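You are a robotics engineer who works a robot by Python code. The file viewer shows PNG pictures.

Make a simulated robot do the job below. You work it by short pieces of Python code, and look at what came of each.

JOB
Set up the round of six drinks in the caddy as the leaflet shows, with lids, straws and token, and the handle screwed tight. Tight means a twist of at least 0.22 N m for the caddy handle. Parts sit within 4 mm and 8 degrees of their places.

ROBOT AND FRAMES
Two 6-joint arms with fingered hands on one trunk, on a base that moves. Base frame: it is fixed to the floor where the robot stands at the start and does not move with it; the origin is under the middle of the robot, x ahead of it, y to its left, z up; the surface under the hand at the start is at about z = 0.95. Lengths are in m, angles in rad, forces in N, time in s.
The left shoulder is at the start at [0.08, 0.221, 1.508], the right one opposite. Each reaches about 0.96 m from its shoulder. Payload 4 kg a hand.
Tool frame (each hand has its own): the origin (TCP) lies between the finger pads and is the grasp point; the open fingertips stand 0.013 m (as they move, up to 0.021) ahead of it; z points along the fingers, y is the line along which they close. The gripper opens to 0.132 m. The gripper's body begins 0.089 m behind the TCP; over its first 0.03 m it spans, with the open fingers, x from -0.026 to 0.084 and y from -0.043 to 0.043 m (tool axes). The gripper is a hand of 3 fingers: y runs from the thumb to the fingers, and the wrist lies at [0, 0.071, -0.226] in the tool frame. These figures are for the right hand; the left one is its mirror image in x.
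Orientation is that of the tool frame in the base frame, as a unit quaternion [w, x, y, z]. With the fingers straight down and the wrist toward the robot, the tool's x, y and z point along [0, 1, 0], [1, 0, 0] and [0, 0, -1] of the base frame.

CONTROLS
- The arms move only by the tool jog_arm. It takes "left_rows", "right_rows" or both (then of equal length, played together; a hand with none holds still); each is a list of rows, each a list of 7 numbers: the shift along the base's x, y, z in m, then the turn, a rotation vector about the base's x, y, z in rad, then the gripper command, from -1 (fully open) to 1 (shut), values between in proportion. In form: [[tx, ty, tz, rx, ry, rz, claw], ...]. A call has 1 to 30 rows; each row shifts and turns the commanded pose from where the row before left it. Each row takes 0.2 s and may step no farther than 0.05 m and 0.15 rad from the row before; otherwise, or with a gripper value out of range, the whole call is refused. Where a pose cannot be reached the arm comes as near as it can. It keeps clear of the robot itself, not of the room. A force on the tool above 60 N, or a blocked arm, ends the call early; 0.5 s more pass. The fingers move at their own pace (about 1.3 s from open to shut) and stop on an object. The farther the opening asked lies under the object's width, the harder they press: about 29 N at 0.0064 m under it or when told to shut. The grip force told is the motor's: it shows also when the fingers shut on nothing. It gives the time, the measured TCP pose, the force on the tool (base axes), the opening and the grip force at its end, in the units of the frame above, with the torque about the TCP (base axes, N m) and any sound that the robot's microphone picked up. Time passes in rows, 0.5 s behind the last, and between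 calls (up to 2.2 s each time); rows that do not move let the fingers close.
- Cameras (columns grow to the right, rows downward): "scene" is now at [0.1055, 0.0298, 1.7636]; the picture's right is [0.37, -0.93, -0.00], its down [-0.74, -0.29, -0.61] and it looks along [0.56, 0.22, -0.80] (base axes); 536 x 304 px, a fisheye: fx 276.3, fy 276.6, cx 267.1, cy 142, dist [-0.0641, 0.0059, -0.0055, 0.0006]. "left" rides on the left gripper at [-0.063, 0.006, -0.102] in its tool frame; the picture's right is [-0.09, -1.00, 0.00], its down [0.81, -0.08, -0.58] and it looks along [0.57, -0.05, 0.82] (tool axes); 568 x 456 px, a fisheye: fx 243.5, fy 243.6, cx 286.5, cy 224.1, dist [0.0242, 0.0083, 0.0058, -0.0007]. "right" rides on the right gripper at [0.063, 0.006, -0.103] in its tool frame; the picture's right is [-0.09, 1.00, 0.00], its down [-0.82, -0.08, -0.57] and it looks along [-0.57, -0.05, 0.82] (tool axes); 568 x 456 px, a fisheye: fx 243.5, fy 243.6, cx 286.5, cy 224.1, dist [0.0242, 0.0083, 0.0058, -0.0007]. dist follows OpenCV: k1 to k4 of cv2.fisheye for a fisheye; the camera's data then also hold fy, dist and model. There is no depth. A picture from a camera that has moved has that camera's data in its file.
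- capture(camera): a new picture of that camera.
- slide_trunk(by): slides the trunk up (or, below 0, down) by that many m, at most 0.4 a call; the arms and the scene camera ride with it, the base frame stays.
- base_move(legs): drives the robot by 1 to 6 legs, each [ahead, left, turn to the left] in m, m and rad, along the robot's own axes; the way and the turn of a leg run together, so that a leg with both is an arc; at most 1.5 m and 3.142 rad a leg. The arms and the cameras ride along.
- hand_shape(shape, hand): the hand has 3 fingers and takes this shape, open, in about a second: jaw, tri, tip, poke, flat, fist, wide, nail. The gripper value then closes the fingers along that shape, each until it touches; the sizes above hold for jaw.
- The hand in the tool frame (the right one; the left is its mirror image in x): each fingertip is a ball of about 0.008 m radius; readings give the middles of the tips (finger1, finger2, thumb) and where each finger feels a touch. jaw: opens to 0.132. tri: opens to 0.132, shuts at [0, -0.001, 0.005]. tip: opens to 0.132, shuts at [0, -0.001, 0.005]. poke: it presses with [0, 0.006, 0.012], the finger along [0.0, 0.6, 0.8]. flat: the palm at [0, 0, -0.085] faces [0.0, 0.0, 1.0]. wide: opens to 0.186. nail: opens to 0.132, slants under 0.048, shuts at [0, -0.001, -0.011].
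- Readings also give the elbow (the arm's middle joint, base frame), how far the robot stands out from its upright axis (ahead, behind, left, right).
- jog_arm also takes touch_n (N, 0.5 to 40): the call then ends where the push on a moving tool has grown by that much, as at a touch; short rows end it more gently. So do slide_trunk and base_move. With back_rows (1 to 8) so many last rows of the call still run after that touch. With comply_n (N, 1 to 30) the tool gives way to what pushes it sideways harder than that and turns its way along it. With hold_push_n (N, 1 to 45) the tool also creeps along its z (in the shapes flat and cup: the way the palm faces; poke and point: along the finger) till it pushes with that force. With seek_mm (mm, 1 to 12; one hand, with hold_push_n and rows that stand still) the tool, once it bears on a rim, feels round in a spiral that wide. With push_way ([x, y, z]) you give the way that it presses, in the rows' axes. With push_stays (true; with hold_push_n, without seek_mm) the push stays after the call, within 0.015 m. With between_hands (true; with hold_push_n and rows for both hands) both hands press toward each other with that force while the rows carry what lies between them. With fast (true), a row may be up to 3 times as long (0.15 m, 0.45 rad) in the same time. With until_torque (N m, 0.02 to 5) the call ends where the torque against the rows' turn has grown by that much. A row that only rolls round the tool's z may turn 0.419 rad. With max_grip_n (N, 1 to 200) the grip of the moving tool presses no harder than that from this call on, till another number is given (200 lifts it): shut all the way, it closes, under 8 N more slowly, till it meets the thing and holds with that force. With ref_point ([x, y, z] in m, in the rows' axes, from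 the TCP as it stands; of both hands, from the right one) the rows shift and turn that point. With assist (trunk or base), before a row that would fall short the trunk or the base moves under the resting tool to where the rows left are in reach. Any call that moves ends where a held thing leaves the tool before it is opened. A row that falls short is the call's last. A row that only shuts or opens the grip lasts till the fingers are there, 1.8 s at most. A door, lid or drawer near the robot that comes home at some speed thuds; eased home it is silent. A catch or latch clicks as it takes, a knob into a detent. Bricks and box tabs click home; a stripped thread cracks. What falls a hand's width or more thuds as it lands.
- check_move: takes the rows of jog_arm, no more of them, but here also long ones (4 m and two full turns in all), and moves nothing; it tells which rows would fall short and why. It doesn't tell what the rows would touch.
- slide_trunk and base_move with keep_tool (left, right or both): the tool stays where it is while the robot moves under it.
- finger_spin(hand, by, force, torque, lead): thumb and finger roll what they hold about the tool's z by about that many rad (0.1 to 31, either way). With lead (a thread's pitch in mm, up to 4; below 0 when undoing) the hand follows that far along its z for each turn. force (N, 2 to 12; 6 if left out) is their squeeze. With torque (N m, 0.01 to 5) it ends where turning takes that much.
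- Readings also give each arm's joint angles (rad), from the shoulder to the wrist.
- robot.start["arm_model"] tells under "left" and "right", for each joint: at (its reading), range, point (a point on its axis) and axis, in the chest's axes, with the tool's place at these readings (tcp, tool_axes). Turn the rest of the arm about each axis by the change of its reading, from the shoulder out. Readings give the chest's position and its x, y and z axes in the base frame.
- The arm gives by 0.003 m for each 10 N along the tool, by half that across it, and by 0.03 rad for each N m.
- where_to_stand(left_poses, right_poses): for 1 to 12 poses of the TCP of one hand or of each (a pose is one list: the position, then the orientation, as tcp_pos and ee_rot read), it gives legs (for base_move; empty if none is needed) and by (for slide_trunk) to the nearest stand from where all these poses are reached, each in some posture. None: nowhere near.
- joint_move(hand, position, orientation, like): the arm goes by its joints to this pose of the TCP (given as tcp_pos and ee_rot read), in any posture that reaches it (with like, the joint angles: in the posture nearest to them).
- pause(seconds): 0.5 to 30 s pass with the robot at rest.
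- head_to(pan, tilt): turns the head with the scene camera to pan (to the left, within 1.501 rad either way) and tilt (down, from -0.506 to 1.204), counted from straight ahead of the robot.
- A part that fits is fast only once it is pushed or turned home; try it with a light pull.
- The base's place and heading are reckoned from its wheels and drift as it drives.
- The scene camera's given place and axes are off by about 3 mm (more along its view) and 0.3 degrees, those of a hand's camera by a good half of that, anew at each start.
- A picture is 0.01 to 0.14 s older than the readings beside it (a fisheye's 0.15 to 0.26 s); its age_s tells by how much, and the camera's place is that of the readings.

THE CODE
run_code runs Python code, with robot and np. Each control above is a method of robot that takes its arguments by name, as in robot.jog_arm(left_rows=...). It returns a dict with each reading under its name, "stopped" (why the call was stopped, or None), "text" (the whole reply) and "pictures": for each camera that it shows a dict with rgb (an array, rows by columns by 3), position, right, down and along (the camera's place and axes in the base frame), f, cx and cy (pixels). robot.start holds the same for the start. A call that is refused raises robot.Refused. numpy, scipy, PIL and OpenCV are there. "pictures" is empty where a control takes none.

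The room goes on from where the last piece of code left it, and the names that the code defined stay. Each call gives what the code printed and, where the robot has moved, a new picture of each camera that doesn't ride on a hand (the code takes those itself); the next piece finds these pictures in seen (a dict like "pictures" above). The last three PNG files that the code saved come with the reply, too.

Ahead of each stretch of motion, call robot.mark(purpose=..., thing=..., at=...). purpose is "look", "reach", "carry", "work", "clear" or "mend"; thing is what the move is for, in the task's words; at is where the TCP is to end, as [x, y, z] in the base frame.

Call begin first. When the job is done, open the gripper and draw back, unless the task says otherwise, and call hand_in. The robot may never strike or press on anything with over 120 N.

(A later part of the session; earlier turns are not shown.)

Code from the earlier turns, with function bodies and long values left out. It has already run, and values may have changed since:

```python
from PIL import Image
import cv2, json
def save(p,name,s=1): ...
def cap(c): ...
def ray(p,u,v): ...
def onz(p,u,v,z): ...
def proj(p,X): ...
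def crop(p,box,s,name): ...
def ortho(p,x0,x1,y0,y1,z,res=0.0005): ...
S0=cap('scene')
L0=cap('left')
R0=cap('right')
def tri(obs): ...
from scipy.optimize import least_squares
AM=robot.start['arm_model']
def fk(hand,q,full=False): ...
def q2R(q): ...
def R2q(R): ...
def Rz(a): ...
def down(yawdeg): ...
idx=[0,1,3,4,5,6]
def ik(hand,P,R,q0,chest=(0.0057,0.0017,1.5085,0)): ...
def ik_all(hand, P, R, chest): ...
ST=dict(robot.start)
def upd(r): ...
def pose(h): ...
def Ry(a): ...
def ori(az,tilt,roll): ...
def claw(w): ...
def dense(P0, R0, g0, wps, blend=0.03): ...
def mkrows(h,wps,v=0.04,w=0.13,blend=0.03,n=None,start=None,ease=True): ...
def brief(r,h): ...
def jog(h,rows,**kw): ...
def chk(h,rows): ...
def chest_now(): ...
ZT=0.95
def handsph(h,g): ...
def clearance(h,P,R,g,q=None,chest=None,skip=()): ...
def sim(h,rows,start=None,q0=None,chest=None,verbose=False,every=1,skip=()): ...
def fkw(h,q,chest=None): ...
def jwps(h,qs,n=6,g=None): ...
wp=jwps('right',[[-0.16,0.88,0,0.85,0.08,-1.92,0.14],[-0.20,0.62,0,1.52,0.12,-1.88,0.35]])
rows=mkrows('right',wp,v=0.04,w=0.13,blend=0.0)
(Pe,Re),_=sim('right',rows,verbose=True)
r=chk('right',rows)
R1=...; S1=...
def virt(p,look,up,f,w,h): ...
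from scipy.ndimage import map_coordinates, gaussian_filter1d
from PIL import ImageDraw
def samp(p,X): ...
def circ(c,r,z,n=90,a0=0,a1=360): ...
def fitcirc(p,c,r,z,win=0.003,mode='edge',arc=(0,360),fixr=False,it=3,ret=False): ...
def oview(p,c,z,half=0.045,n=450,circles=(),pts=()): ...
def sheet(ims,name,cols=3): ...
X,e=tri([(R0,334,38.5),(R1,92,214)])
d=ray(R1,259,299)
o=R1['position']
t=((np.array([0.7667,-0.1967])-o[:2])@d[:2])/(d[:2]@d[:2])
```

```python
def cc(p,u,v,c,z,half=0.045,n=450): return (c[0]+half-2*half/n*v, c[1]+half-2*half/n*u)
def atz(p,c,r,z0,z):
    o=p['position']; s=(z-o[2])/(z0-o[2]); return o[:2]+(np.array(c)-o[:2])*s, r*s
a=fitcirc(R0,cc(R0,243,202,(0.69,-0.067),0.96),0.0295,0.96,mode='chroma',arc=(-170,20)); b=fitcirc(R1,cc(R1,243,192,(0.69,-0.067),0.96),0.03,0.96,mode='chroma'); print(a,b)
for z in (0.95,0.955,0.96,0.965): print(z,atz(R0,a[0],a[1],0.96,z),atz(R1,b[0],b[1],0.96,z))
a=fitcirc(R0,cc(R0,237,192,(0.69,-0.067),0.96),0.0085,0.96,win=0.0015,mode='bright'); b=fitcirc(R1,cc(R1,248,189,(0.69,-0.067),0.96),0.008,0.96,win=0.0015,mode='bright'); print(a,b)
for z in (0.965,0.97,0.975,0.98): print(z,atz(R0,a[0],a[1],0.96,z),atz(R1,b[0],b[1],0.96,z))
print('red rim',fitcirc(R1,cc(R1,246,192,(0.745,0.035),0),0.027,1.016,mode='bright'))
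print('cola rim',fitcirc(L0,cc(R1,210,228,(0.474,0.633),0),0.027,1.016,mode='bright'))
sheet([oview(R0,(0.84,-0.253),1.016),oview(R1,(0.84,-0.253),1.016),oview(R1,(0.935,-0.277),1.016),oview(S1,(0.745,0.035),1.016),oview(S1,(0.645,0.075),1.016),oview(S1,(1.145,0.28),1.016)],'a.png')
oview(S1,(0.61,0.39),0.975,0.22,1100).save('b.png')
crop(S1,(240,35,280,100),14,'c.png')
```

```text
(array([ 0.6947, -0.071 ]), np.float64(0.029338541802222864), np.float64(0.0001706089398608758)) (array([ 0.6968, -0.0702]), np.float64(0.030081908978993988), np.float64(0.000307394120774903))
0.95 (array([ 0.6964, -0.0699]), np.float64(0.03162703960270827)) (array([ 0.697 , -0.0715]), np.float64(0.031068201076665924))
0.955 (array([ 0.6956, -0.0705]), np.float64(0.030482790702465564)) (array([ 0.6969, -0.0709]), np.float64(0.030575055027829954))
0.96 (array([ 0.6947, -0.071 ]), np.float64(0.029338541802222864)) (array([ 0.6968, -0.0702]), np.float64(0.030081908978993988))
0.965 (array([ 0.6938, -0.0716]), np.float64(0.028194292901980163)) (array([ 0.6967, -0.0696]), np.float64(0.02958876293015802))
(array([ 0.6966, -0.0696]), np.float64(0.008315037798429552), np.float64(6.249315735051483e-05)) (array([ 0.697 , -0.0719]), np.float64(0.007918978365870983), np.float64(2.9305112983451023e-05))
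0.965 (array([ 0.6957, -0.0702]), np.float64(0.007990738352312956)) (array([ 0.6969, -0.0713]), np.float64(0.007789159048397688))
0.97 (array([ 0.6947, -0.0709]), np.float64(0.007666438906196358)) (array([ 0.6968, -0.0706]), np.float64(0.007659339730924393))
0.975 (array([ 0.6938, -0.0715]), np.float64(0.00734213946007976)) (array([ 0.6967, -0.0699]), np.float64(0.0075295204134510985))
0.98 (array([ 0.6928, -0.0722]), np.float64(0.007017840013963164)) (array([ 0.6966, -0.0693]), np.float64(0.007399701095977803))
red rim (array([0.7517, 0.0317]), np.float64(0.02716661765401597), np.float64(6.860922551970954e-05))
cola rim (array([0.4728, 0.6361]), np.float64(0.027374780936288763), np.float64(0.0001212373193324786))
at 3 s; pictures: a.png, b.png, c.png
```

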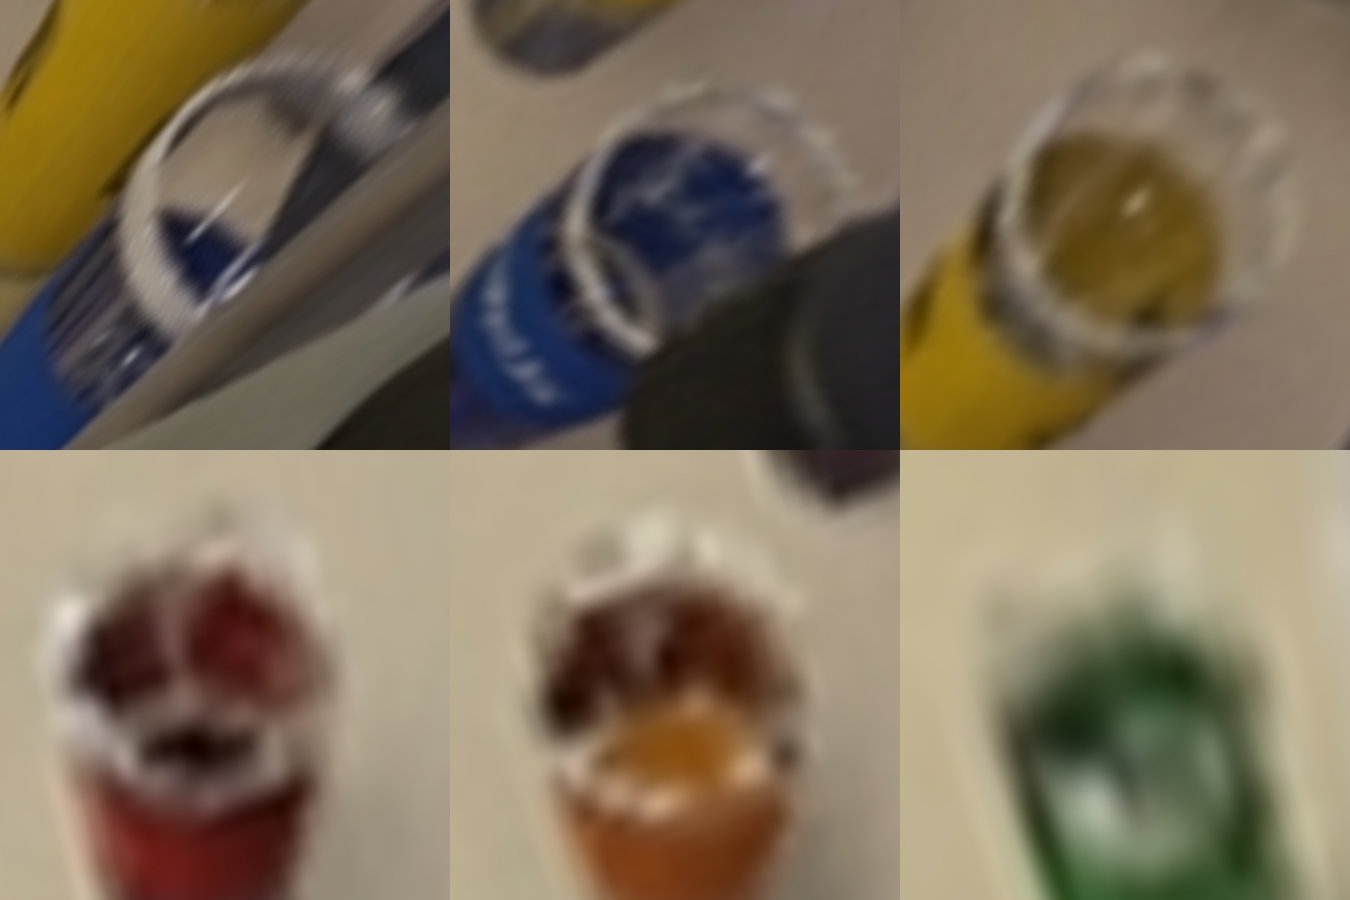

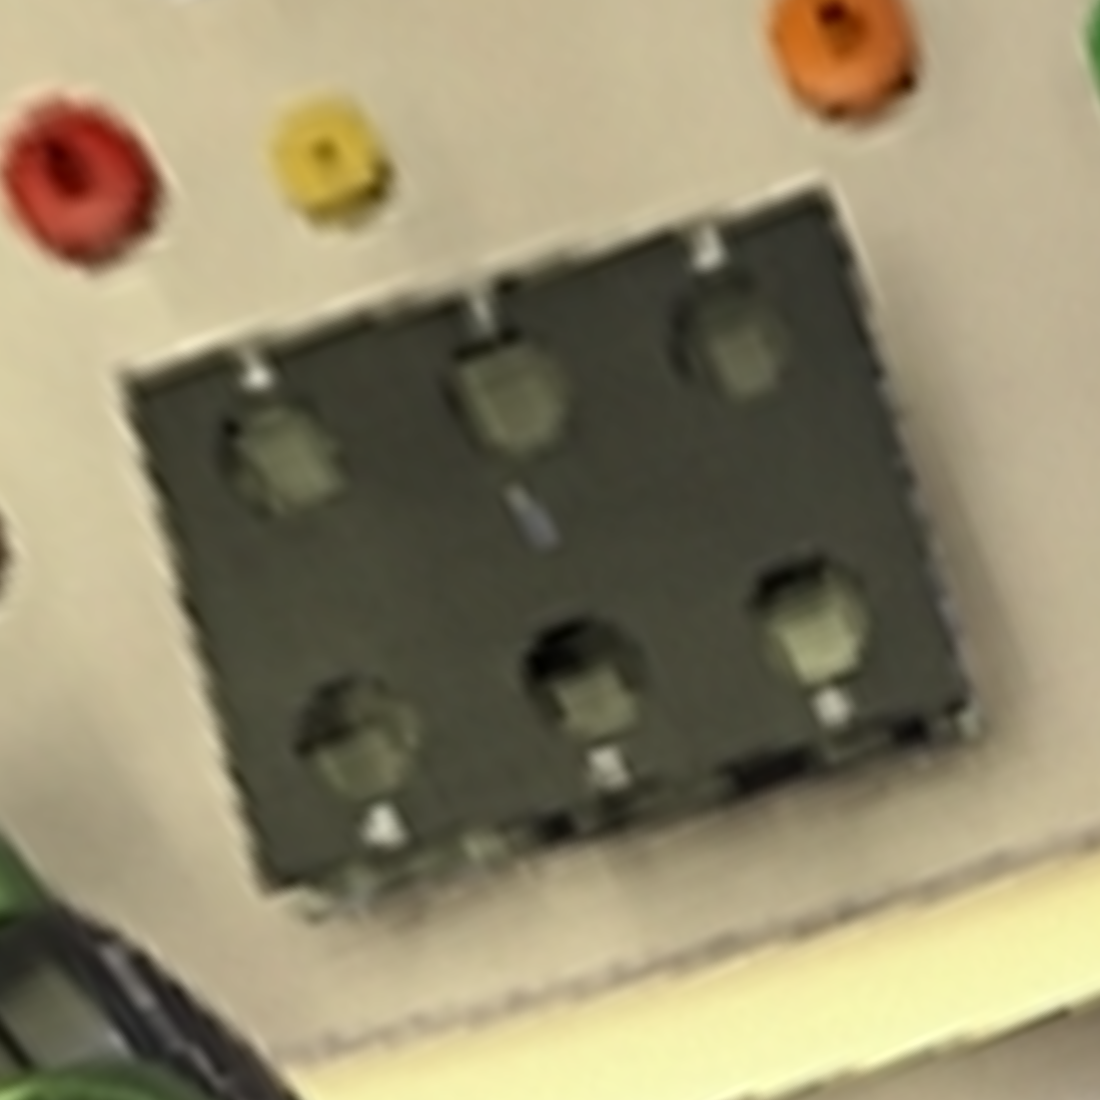

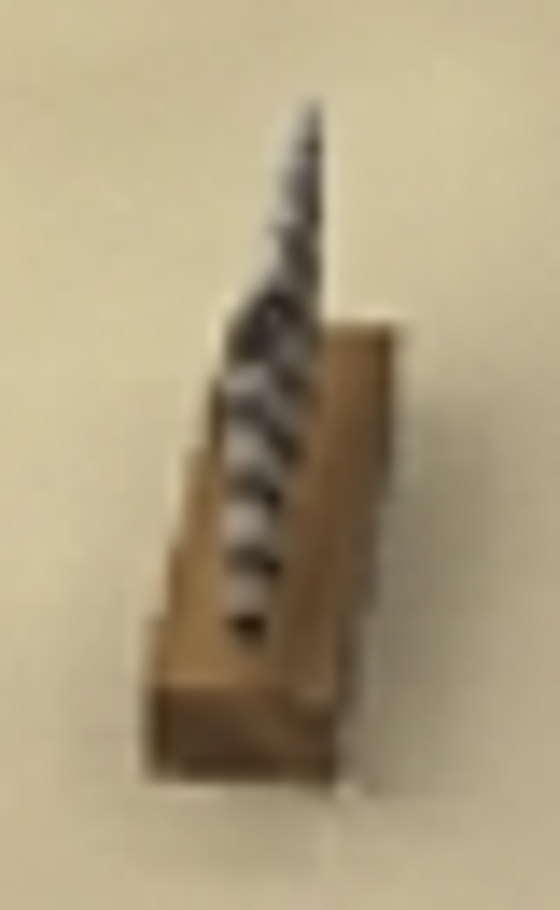

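```python
def rot(a,t):
    a=a/np.linalg.norm(a); K=np.array([[0,-a[2],a[1]],[a[2],0,-a[0]],[-a[1],a[0],0]]); return np.eye(3)+np.sin(t)*K+(1-np.cos(t))*K@K
def wrap(a): return (a+np.pi)%(2*np.pi)-np.pi
KM={}
for h in ('left','right'):
    q=np.zeros(7); P,R,pts=fk(h,q,True)
    m=AM[h]; Rr=np.eye(3); ax=[]
    for i in range(7):
        a=np.array(m['axis'][i]); ax.append(Rr@a)
        if np.linalg.norm(a)>.5: Rr=Rr@rot(a,-m['at'][i])
    KM[h]=dict(S=pts[1],E=pts[3],W=pts[5],R=R,wt=R.T@(pts[5]-P),ax=np.array(ax),rg=np.array(m['range']))
    print(h,KM[h]['ax'].round(2).tolist(),KM[h]['wt'],pts[[1,3,5]].round(3).tolist())
def aik(h,P,R,chest,flip=False):
    k=KM[h]; C=Rz(chest[3]); Pc=C.T@(np.array(P)-np.array(chest[:3])); Rc=C.T@R
    W=Pc+Rc@k['wt']-k['S']; az=np.arctan2(W[1],W[0]); r=np.hypot(W[0],W[1]); D=np.linalg.norm(W)
    u=k['E']-k['S']; f=k['W']-k['E']; L1=np.linalg.norm(u); L2=np.linalg.norm(f)
    if D>L1+L2-0.004 or D<0.1: return None
    a1=np.arctan2(W[2],r)-np.arccos((L1**2+D**2-L2**2)/(2*L1*D)); bend=np.pi-np.arccos((L1**2+L2**2-D**2)/(2*L1*L2))
    a10=np.arctan2(u[2],u[0]); b0=np.arctan2(f[2],f[0])-a10
    q=np.zeros(7); q[0]=az*np.sign(k['ax'][0][2]); q[1]=wrap(a1-a10); q[3]=wrap(bend-b0)
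    R3=rot(k['ax'][0],q[0])@rot(k['ax'][1],q[1])@rot(k['ax'][3],q[3]); M=R3.T@Rc@k['R'].T
    a,b,c=[k['ax'][i]/np.linalg.norm(k['ax'][i]) for i in (4,5,6)]
    v=M@c; off=np.arctan2(np.cross(a,c)@b,a@c); th=np.arccos(np.clip(v@a,-1,1))*(1 if flip else -1)
    q[5]=wrap(th-off); w=rot(b,q[5])@c; wp=w-(w@a)*a; vp=v-(v@a)*a
    q[4]=np.arctan2(np.cross(wp,vp)@a,wp@vp)
    N=(rot(a,q[4])@rot(b,q[5])).T@M; q[6]=np.arctan2(np.cross(b,N@b)@c,b@N@b)
    rg=k['rg'][idx]; mar=np.minimum(q[idx]-rg[:,0],rg[:,1]-q[idx]).min()
    el=C@(k['S']+L1*np.array([np.cos(a1)*np.cos(az),np.cos(a1)*np.sin(az),np.sin(a1)]))+np.array(chest[:3])
    return q,mar,el,L1+L2-D
for h in ('left','right'): print(aik(h,*pose(h),chest_now()),ST[h+'_joint angles'])
ch=lambda z:(0.0057,0.0017,z,0)
for cz in (1.585,1.50,1.40,1.30):
  for z in (1.0,1.15):
    print('chest',cz,'tcp z',z)
    for d in (0.22,0.28,0.34,0.42,0.5,0.6,0.7,0.75):
        ok=[]
        for roll in range(0,181,5):
            s=aik('right',[0.08+d,-0.221,z],down(roll),ch(cz))
            if s and s[1]>0.05: ok.append((roll,s[2][2]))
        if ok: print('   d',d,'roll',ok[0][0],'-',ok[-1][0],'elbow z %.2f'%ok[len(ok)//2][1],end=';')
    print()
```

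```text
left [[-0.0, -0.0, 1.0], [-0.0, -1.0, -0.0], [0.0, 0.0, 0.0], [-0.0, -1.0, -0.0], [-0.0, -0.0, 1.0], [-0.0, -1.0, -0.0], [-0.0, -0.0, 1.0]] [ 0.      0.0708 -0.2256] [[0.075, 0.219, 0.001], [0.114, 0.219, -0.374], [0.077, 0.22, -0.716]]
right [[0.0, 0.0, -1.0], [-0.0, -1.0, -0.0], [0.0, 0.0, 0.0], [-0.0, -1.0, -0.0], [0.0, 0.0, -1.0], [-0.0, -1.0, -0.0], [0.0, 0.0, -1.0]] [ 0.0001  0.0707 -0.2256] [[0.075, -0.223, 0.0], [0.114, -0.222, -0.375], [0.077, -0.222, -0.717]]
(array([ 0.7126,  0.651 ,  0.    ,  1.3327, -0.5281, -2.0031, -0.811 ]), np.float64(0.003981854779706584), array([0.2756, 0.3897, 1.2348]), np.float64(0.11012190243715736)) [0.716, 0.646, 0.0, 1.36, -0.531, -2.016, -0.822]
(array([-0.2   ,  0.6136,  0.    ,  1.5244,  0.1207, -1.8774,  0.3449]), np.float64(0.12977313977148985), array([ 0.3231, -0.1716,  1.2248]), np.float64(0.14948375828214233)) [-0.199, 0.607, 0.0, 1.548, 0.122, -1.888, 0.346]
chest 1.585 tcp z 1.0
   d 0.22 roll 85 - 170 elbow z 1.24;   d 0.28 roll 80 - 170 elbow z 1.22;   d 0.34 roll 80 - 170 elbow z 1.21;   d 0.42 roll 75 - 170 elbow z 1.21;   d 0.5 roll 65 - 170 elbow z 1.23;   d 0.6 roll 80 - 170 elbow z 1.28;
chest 1.585 tcp z 1.15
   d 0.28 roll 115 - 170 elbow z 1.22;   d 0.34 roll 110 - 165 elbow z 1.21;   d 0.42 roll 105 - 165 elbow z 1.21;   d 0.5 roll 100 - 165 elbow z 1.23;   d 0.6 roll 80 - 165 elbow z 1.29;   d 0.7 roll 105 - 170 elbow z 1.36;   d 0.75 roll 160 - 170 elbow z 1.42;
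chest 1.5 tcp z 1.0
   d 0.22 roll 100 - 170 elbow z 1.16;   d 0.28 roll 100 - 170 elbow z 1.14;   d 0.34 roll 100 - 170 elbow z 1.12;   d 0.42 roll 95 - 170 elbow z 1.13;   d 0.5 roll 85 - 170 elbow z 1.14;   d 0.6 roll 60 - 170 elbow z 1.20;   d 0.7 roll 125 - 170 elbow z 1.27;
chest 1.5 tcp z 1.15
   d 0.34 roll 140 - 165 elbow z 1.13;   d 0.42 roll 130 - 165 elbow z 1.14;   d 0.5 roll 115 - 165 elbow z 1.17;   d 0.6 roll 100 - 165 elbow z 1.22;   d 0.7 roll 90 - 165 elbow z 1.30;   d 0.75 roll 135 - 170 elbow z 1.34;
chest 1.4 tcp z 1.0
   d 0.28 roll 125 - 130 elbow z 1.03;   d 0.34 roll 120 - 165 elbow z 1.02;   d 0.42 roll 115 - 165 elbow z 1.03;   d 0.5 roll 105 - 165 elbow z 1.06;   d 0.6 roll 90 - 165 elbow z 1.11;   d 0.7 roll 100 - 170 elbow z 1.19;   d 0.75 roll 145 - 170 elbow z 1.24;
chest 1.4 tcp z 1.15
   d 0.5 roll 155 - 160 elbow z 1.10;   d 0.6 roll 115 - 165 elbow z 1.15;   d 0.7 roll 80 - 165 elbow z 1.24;   d 0.75 roll 125 - 165 elbow z 1.29;
chest 1.3 tcp z 1.0
   d 0.42 roll 155 - 160 elbow z 0.95;   d 0.5 roll 130 - 160 elbow z 0.98;   d 0.6 roll 105 - 165 elbow z 1.03;   d 0.7 roll 85 - 165 elbow z 1.12;   d 0.75 roll 125 - 170 elbow z 1.16;
chest 1.3 tcp z 1.15
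   d 0.6 roll 145 - 160 elbow z 1.11;   d 0.7 roll 90 - 165 elbow z 1.20;   d 0.75 roll 125 - 165 elbow z 1.25;
at 3 s; pictures: none, as the robot has not moved
```

```python
u_=np.array([np.cos(np.radians(14.5)),np.sin(np.radians(14.5))]); v_=np.array([-u_[1],u_[0]])
CC=np.array([0.614,0.391])
H={i+1:CC+u_*(0.058 if i<3 else -0.058)+v_*0.094*(1-i%3) for i in range(6)}
print(H)
print('TL',proj(S1,[1.084,0.215,1.212]),'rack',onz(S1,240+250/14-.5,35+635/14-.5,0.985),onz(S1,240+152/14-.5,35+775/14-.5,0.95),onz(S1,240+335/14-.5,35+780/14-.5,0.95),onz(S1,240+395/14-.5,35+325/14-.5,0.985),onz(S1,240+315/14-.5,35+100/14-.5,1.08),onz(S1,240+240/14-.5,35+325/14-.5,1.08))
BL,BR,TR,TL=map(np.array,[(0.945,0.205,0.95),(0.9675,-0.2235,0.95),(1.106,-0.207,1.212),(1.084,0.218,1.212)])
LEAF=np.array([(BL*(1-a)+BR*a)*(1-b)+(TL*(1-a)+TR*a)*b for a in np.linspace(0,1,30) for b in np.linspace(0,1,22)])
OBS={'handle':(0.7667,-0.1967,0.02,1.112),'blue':(0.841,-0.253,0.028,1.017),'yellow':(0.935,-0.277,0.028,1.017),'red':(0.752,0.032,0.028,1.017),'orange':(0.645,0.075,0.028,1.017),'green':(1.135,0.278,0.028,1.017),'cola':(0.473,0.636,0.028,1.017)}
for i in range(6): OBS['s%d'%i]=(0.96+0.032*i,0.417+0.007*i,0.006,1.09)
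def clearance(h,P,R,g,q=None,chest=None,skip=(),obs=None):
    s=handsph(h,g); C=s[:,:3]@R.T+P; r=s[:,3]
    if q is not None:
        pts=fk(h,q,True)[2]@Rz(chest[3]).T+np.array(chest[:3])
        A=np.array([pts[3]*(1-t)+pts[5]*t for t in np.linspace(0,1,7)]); C=np.r_[C,A]; r=np.r_[r,[0.07,0.065,0.055,0.045,0.045,0.045,0.055]]
    out={'table':(C[:,2]-r).min()-ZT,'leaf':(np.linalg.norm(C[:,None]-LEAF[None],axis=-1).min(1)-r).min()}
    for n,o in (OBS if obs is None else obs).items():
        if n in skip: continue
        dh=np.hypot(C[:,0]-o[0],C[:,1]-o[1])-o[2]; dz=C[:,2]-o[3]
        out[n]=(np.where((dh>0)&(dz>0),np.hypot(dh,dz),np.maximum(dh,dz))-r).min()
    return out
def feas(h,P,R,chest,g,skip=(),obs=None,mar=0.08,ext=0.012):
    s=aik(h,P,R,chest)
    if s is None or s[1]<mar or s[3]<ext: return None
    c=clearance(h,np.array(P),R,g,s[0],chest,skip,obs); return min(c.values()),s
cupsin={'H%d'%i:(*H[i],0.028,1.025) for i in (1,2,3,5,6)}
for stand in [(0.23,0.23,6),(0.23,0.23,-4),(0.23,0.27,0),(0.21,0.30,14)]:
  for h,rolls in (('left',(90,110,130)),('right',(-90,-120,110,140))):
    best=[]
    for tilt in (30,40,50,60):
      for roll in rolls:
        for cz in (1.5,1.42,1.34,1.26):
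            chest=(stand[0],stand[1],cz,np.radians(stand[2])); o=[]
            for az in range(-30,31,10):
                f=feas(h,[1.135,0.278,1.0],ori(az,tilt,roll),chest,claw(0.08),skip=('green',))
                if f and f[0]>0.018: o.append(az)
            if o: best.append((tilt,roll,cz,o)); break
    print(stand,h,best)
```

```text
{1: array([0.6466, 0.4965]), 2: array([0.6702, 0.4055]), 3: array([0.6937, 0.3145]), 4: array([0.5343, 0.4675]), 5: array([0.5578, 0.3765]), 6: array([0.5814, 0.2855])}
TL [313.8576  32.0815] rack [0.9589 0.4146 0.985 ] [0.9223 0.4334 0.95  ] [0.9409 0.3788 0.95  ] [1.135  0.4353 0.985 ] [1.1244 0.4598 1.08  ] [0.9922 0.4299 1.08  ]
(0.23, 0.23, 6) left [(40, 110, 1.26, [0, 10]), (50, 90, 1.26, [0])]
(0.23, 0.23, 6) right [(30, -120, 1.26, [-20]), (40, -90, 1.26, [-30, -20]), (50, -90, 1.34, [-20, -10]), (60, -90, 1.34, [-20, -10])]
(0.23, 0.23, -4) left [(30, 90, 1.26, [10]), (30, 110, 1.34, [0, 10]), (40, 90, 1.34, [-10, 0, 10]), (40, 110, 1.42, [10]), (50, 90, 1.42, [0])]
(0.23, 0.23, -4) right [(60, -90, 1.26, [-10])]
(0.23, 0.27, 0) left [(40, 90, 1.26, [0, 10]), (40, 110, 1.34, [0, 10]), (50, 90, 1.34, [0])]
(0.23, 0.27, 0) right [(40, -90, 1.26, [-20]), (50, -90, 1.34, [-20, -10]), (60, -90, 1.34, [-20, -10])]
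(0.21, 0.3, 14) left []
(0.21, 0.3, 14) right [(30, -90, 1.34, [-30]), (30, -120, 1.42, [-20]), (30, 110, 1.34, [10]), (40, -90, 1.42, [-20]), (40, 110, 1.34, [0, 10]), (50, -90, 1.42, [-30, -20, -10]), (60, -90, 1.42, [-30, -20, -10])]
at 3 s; pictures: none, as the robot has not moved
```

```python
PTS=dict(red=(0.752,0.032),blue=(0.841,-0.253),yellow=(0.935,-0.277),orange=(0.645,0.075),cola=(0.473,0.636),ylid=(0.696,-0.071),glid=(0.828,0.145),olid=(0.825,0.277),rlid=(0.767,0.586),blid=(0.885,0.552),brlid=(0.617,0.643),token=(0.78,0.487),handle=(0.767,-0.197),stud=tuple(CC),**{'H%d'%i:tuple(H[i]) for i in H})
def yawrange(h,P,chest,tilt=0,mar=0.08):
    ok=[]
    for yaw in range(-230,30,5):
        s=aik(h,P,down(yaw),chest)
        if s and s[1]>mar and s[3]>0.012 and s[0][6]>0: ok.append(yaw)
    return (ok[0],ok[-1]) if ok else None
stand=(0.22,0.31,14)
for n,p in PTS.items():
    print(n.ljust(7),end=' ')
    for cz in (1.55,1.47):
        chest=(stand[0]+0.005,stand[1],cz,np.radians(stand[2]))
        print(cz,[yawrange('right',[*p,z],chest) for z in (0.97,1.02,1.10,1.18,1.28)],end='  ')
    print()
```

```text
red     1.55 [(-180, -90), (-180, -100), (-175, -120), (-175, -140), None]  1.47 [(-180, -110), (-175, -120), (-175, -140), None, None]  
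blue    1.55 [(-205, -130), (-205, -105), (-205, -115), (-200, -130), (-200, -150)]  1.47 [(-205, -95), (-205, -115), (-200, -130), (-200, -145), (-195, -170)]  
yellow  1.55 [None, (-205, -185), (-200, -155), (-200, -135), (-200, -125)]  1.47 [(-200, -170), (-200, -155), (-200, -135), (-200, -125), (-195, -125)]  
orange  1.55 [(-175, -90), (-175, -105), (-175, -120), None, None]  1.47 [(-175, -110), (-175, -120), None, None, None]  
cola    1.55 [(-90, 20), (-90, 0), (-90, -15), (-85, -30), (-85, -60)]  1.47 [(-90, -5), (-90, -15), (-85, -30), (-85, -50), None]  
ylid    1.55 [(-195, -110), (-195, -120), (-195, -135), (-190, -155), None]  1.47 [(-195, -125), (-195, -135), (-190, -155), None, None]  
glid    1.55 [(-165, -70), (-165, -80), (-160, -95), (-160, -115), None]  1.47 [(-160, -85), (-160, -95), (-160, -115), (-155, -145), None]  
olid    1.55 [(-150, -50), (-150, -60), (-145, -80), (-145, -95), (-140, -130)]  1.47 [(-145, -70), (-145, -80), (-145, -95), (-140, -120), None]  
rlid    1.55 [(-120, -60), (-120, -40), (-120, -20), (-115, -40), (-115, -60)]  1.47 [(-120, -30), (-120, -20), (-115, -40), (-115, -55), (-110, -75)]  
blid    1.55 [None, (-130, -100), (-130, -70), (-125, -55), (-125, -45)]  1.47 [(-130, -90), (-130, -70), (-125, -55), (-125, -45), (-125, -60)]  
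brlid   1.55 [(-105, -15), (-105, 10), (-100, -20), (-100, -35), (-100, -55)]  1.47 [(-105, -5), (-100, -20), (-100, -35), (-100, -50), (-95, -80)]  
token   1.55 [(-125, -15), (-125, -25), (-125, -45), (-125, -65), (-120, -85)]  1.47 [(-125, -35), (-125, -45), (-125, -65), (-120, -80), None]  
handle  1.55 [(-205, -100), (-205, -115), (-200, -135), (-200, -150), (-195, -180)]  1.47 [(-205, -120), (-200, -135), (-200, -150), (-195, -170), None]  
stud    1.55 [(-120, -35), (-120, -45), (-120, -60), (-115, -85), None]  1.47 [(-120, -50), (-120, -60), (-115, -85), None, None]  
H1      1.55 [(-115, -20), (-115, -30), (-115, -50), (-110, -65), (-105, -105)]  1.47 [(-115, -35), (-115, -50), (-110, -65), (-105, -90), None]  
H2      1.55 [(-125, -35), (-125, -45), (-120, -60), (-120, -80), None]  1.47 [(-125, -50), (-120, -60), (-120, -80), None, None]  
H3      1.55 [(-140, -50), (-135, -60), (-135, -75), (-130, -100), None]  1.47 [(-135, -65), (-135, -75), (-130, -100), None, None]  
H4      1.55 [(-105, -20), (-105, -30), (-100, -45), (-100, -65), None]  1.47 [(-105, -35), (-100, -45), (-100, -65), None, None]  
H5      1.55 [(-115, -30), (-115, -40), (-115, -60), (-110, -80), None]  1.47 [(-115, -50), (-115, -60), (-110, -80), None, None]  
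H6      1.55 [(-130, -50), (-130, -60), (-130, -75), None, None]  1.47 [(-130, -65), (-130, -75), None, None, None]
at 3 s; pictures: none, as the robot has not moved
```

```python
Pm=np.array([0.75,-0.03,1.19]); Rm=ori(0,28,-112)
rows=mkrows('right',[(Pm,Rm,claw(0.09))],w=0.14)
sim('right',rows); r=chk('right',rows)
th=np.radians(14)
for t in np.linspace(0,1,5):
    s=aik('right',Pm,Rm,(0.22*t+0.005,0.295*t,1.5085,th*t)); print(s[0].round(2),round(s[1],2),s[2].round(2))
V=np.array([[np.sin(th),-(1-np.cos(th))],[1-np.cos(th),np.sin(th)]])/th
leg=[*np.linalg.solve(V,[0.22,0.295]),th]; print(leg)
```

```text
15 rows; worst err 0.0000 min margin 0.13 min elbow z 1.22 max dq 0.14 q end [-0.23  0.61  1.53  0.49 -1.29  2.09] {}
15 rows: every row is in reach
right fingertips at the last pose, as now bent (base frame): [[0.738, -0.104, 1.177], [0.718, -0.095, 1.167], [0.777, 0.038, 1.199]]
[-0.23  0.61  0.    1.53  0.49 -1.29  2.09] 0.72 [ 0.32 -0.17  1.22]
[-0.04  0.43  0.    1.85  0.57 -1.46  2.07] 0.55 [ 0.34 -0.12  1.18]
[ 0.2   0.27  0.    2.09  0.69 -1.61  2.02] 0.4 [ 0.36 -0.08  1.16]
[ 0.5   0.16  0.    2.25  0.86 -1.76  1.93] 0.25 [ 0.38 -0.02  1.15]
[ 0.86  0.11  0.    2.32  1.06 -1.93  1.83] 0.07 [0.42 0.05 1.14]
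[np.float64(0.25494536636412457), np.float64(0.26665271864010676), np.float64(0.24434609527920614)]
at 3 s; pictures: scene
```

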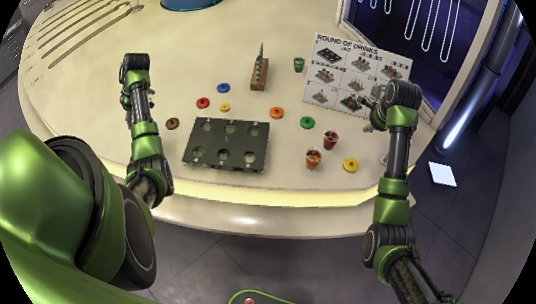

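```python
Pm=np.array([0.755,-0.02,1.17]); Rm=ori(0,22,-135)
rows=mkrows('right',[(Pm,Rm,claw(0.09))],w=0.14)
sim('right',rows); r=chk('right',rows)
ms=[aik('right',Pm,Rm,(0.22*t+0.005,0.295*t,1.5085,th*t))[1] for t in np.linspace(0,1,5)]; print(np.round(ms,2))
if 'every row' in r['text'] and min(ms)>0.12:
    robot.mark(purpose='reach',thing='red drink',at=Pm.tolist())
    jog('right',rows)
    R2=cap('right'); S2=cap('scene')
    r=upd(robot.base_move(legs=[[float(x) for x in leg]],keep_tool='right')); print(r['text'])
    R3=cap('right'); S3=cap('scene'); save(R2,'a.png',2); save(R3,'b.png',2); save(S3,'c.png',3)
```

```text
18 rows; worst err 0.0000 min margin 0.14 min elbow z 1.23 max dq 0.14 q end [-0.27  0.61  1.47  0.28 -1.12  2.53] {}
18 rows: every row is in reach
right fingertips at the last pose, as now bent (base frame): [[0.716, -0.081, 1.149], [0.7, -0.064, 1.142], [0.806, 0.032, 1.186]]
[0.47 0.52 0.5  0.32 0.23]
right stop: None pos [ 0.755  -0.0208  1.1682] z [ 0.371  0.001 -0.929] F [0.2, -0.2, 0.2] T [-0.02, 0.01, 0.02] w 0.088 gf 0.0 q [-0.27  0.61  0.    1.49  0.28 -1.14  2.54] chest z 1.5085 t 7.2
    right joints allow a turn about the tool's z of: [0.349, -1.745]
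clock: 15.2
left_tcp_pos: [0.5676, 1.092, 1.1182]
left_ee_rot: [-0.034, 0.596, 0.764, 0.244]
left_force: [0.2, -0.6, 0.8]
left_torque: [-0.01, 0.01, -0.01]
left_width: 0.1319
left_grasp_force: 0.1
left_shape: jaw
left_fingertips: [[-0.0122, 0.0737, 0.0047], [0.0116, 0.0741, 0.0051], [0.0003, -0.0753, 0.0044]]
left_joint angles: [0.716, 0.651, 0.0, 1.351, -0.531, -2.012, -0.82]
left_elbow: [0.3877, 0.7381, 1.2328]
right_tcp_pos: [0.7534, -0.0189, 1.1688]
right_ee_rot: [-0.073, 0.907, -0.374, 0.176]
right_force: [-0.3, -0.9, -0.5]
right_torque: [0.0, 0.0, 0.0]
right_width: 0.088
right_grasp_force: 0.0
right_shape: jaw
right_fingertips: [[0.012, 0.0534, 0.0049], [-0.0116, 0.0523, 0.0046], [-0.0004, -0.0535, 0.0045]]
right_joint angles: [0.813, 0.061, 0.0, 2.335, 0.887, -1.73, 2.149]
right_elbow: [0.4014, 0.0644, 1.1341]
trunk travel left (down, up): [-0.761, 0.079]
robot x, y, heading: [0.2197, 0.2984, 0.251]
stands out: [0.616, 0.29, 0.706, 0.514]
chest position: [0.2212, 0.2967, 1.5081]
chest axes: [[0.9696, 0.2447, -0.0022], [-0.2447, 0.9696, -0.0007], [0.002, 0.0013, 1.0]]
head pan, tilt: [0.377, 0.916]
at 15 s; pictures: scene, a.png, b.png, c.png
```

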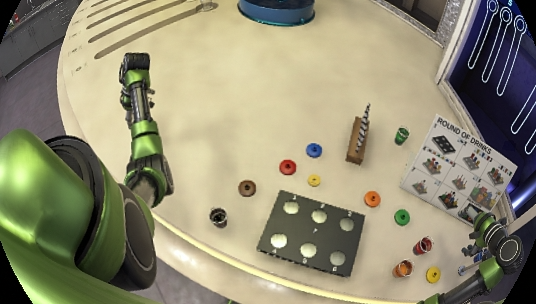

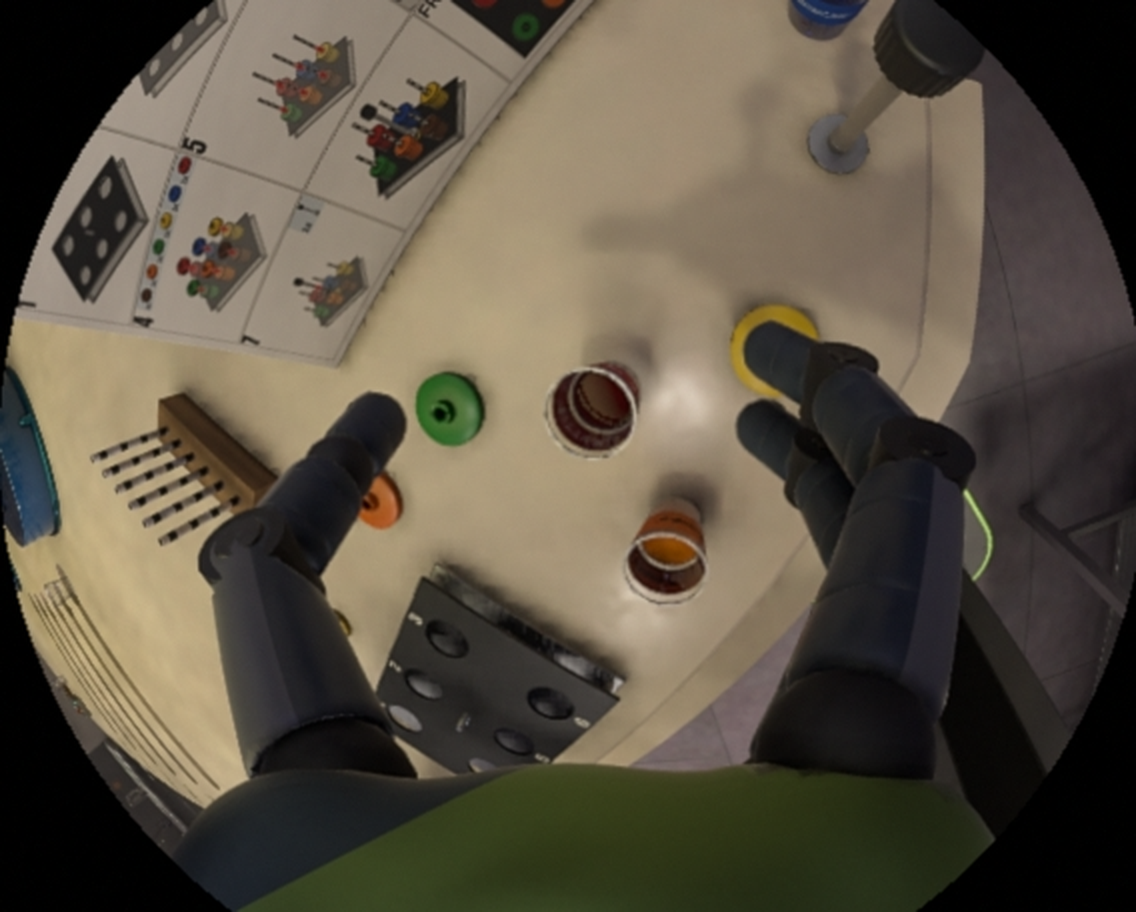

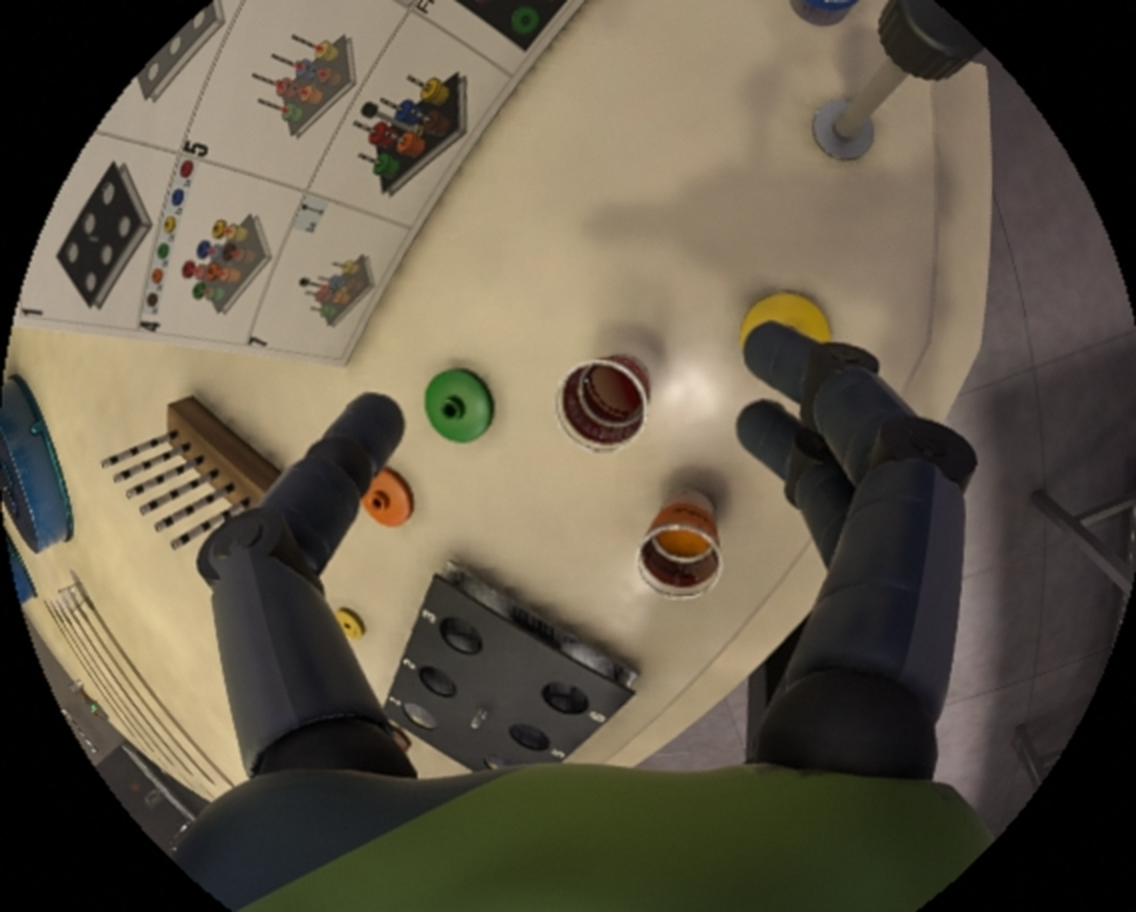

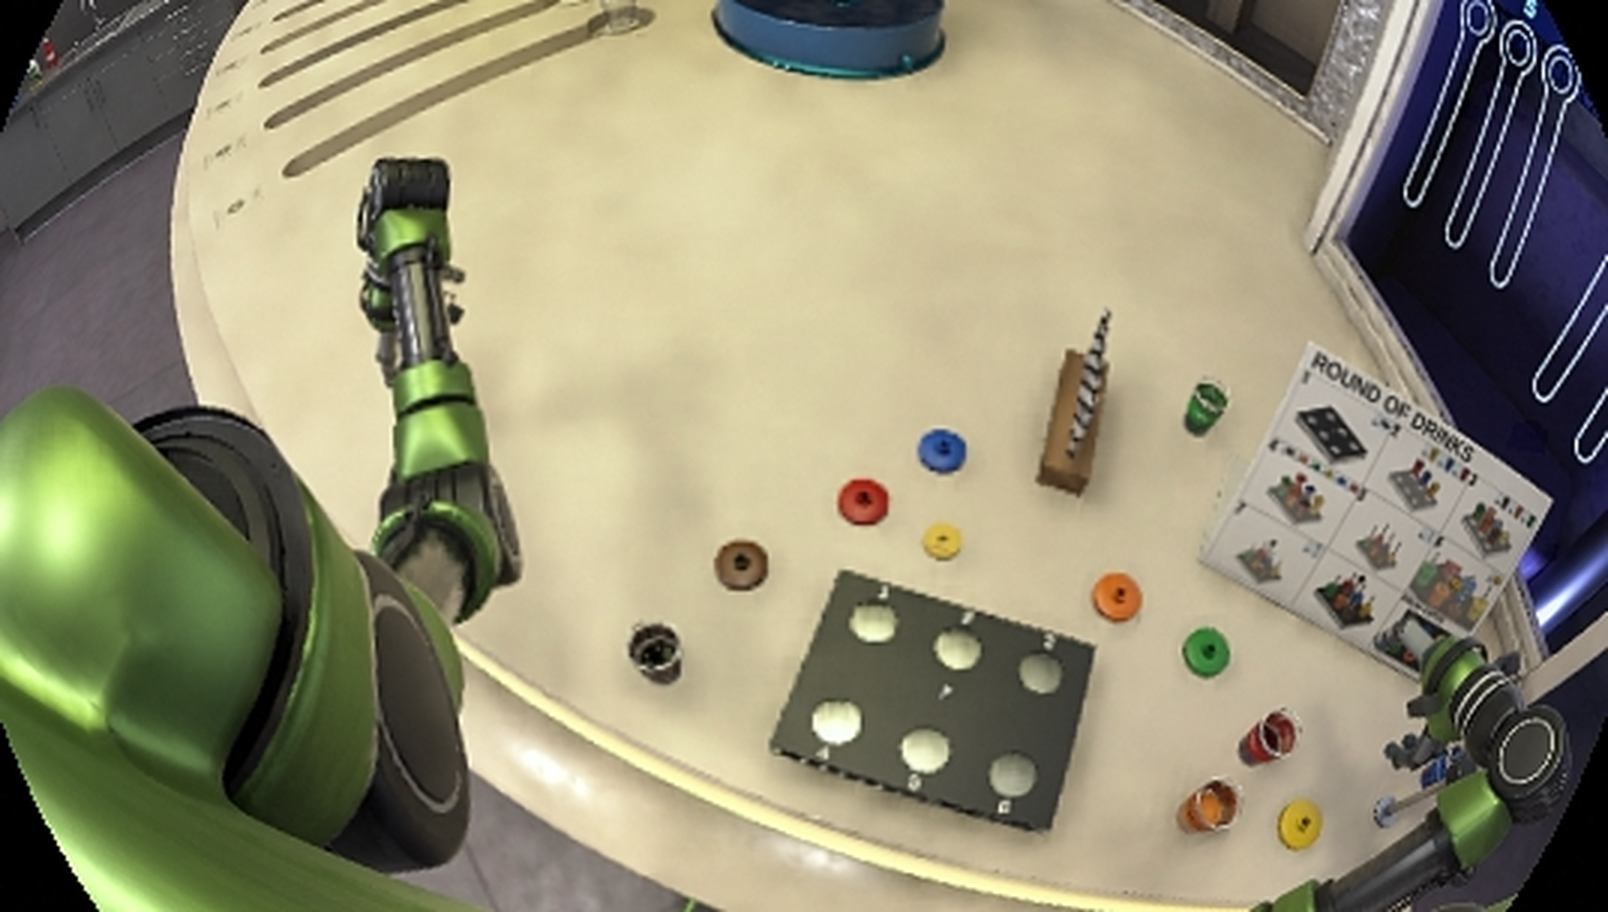

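```python
print({k:v for k,v in R3.items() if k!='rgb'})
P,R=pose('right'); print('cam in tool',R.T@(R3['position']-P),R.T@R3['right'],R.T@R3['down'],R.T@R3['along'])
sheet([oview(p,(0.61,0.39),0.978,0.2,700) for p in (S3,R3,R2,S1)],'a.png',2)
sheet([oview(p,c,z) for c,z in [((0.752,0.032),1.016),((0.645,0.075),1.016),((0.828,0.145),0.958)] for p in (R2,R3,S3)],'b.png',3)
Image.fromarray(virt(R3,[1.04,0.43,1.02],[0,0,1],2200,1300,900)).save('c.png')
```

```text
{'position': array([ 0.7537, -0.0685,  1.2809]), 'right': array([-0.7125, -0.6397, -0.2881]), 'down': array([-0.7007,  0.628 ,  0.3386]), 'along': array([-0.0357,  0.4432, -0.8957]), 'f': 243.5, 'cx': 286.5, 'cy': 224.1, 'fy': 243.6, 'dist': array([ 0.0242,  0.0083,  0.0058, -0.0007]), 'model': 'fisheye', 'age_s': 0.21}
cam in tool [ 0.0649  0.0053 -0.1039] [-0.0941  0.9955 -0.    ] [-0.814  -0.077  -0.5758] [-0.5733 -0.0542  0.8176]
at 15 s; pictures: a.png, b.png, c.png
```

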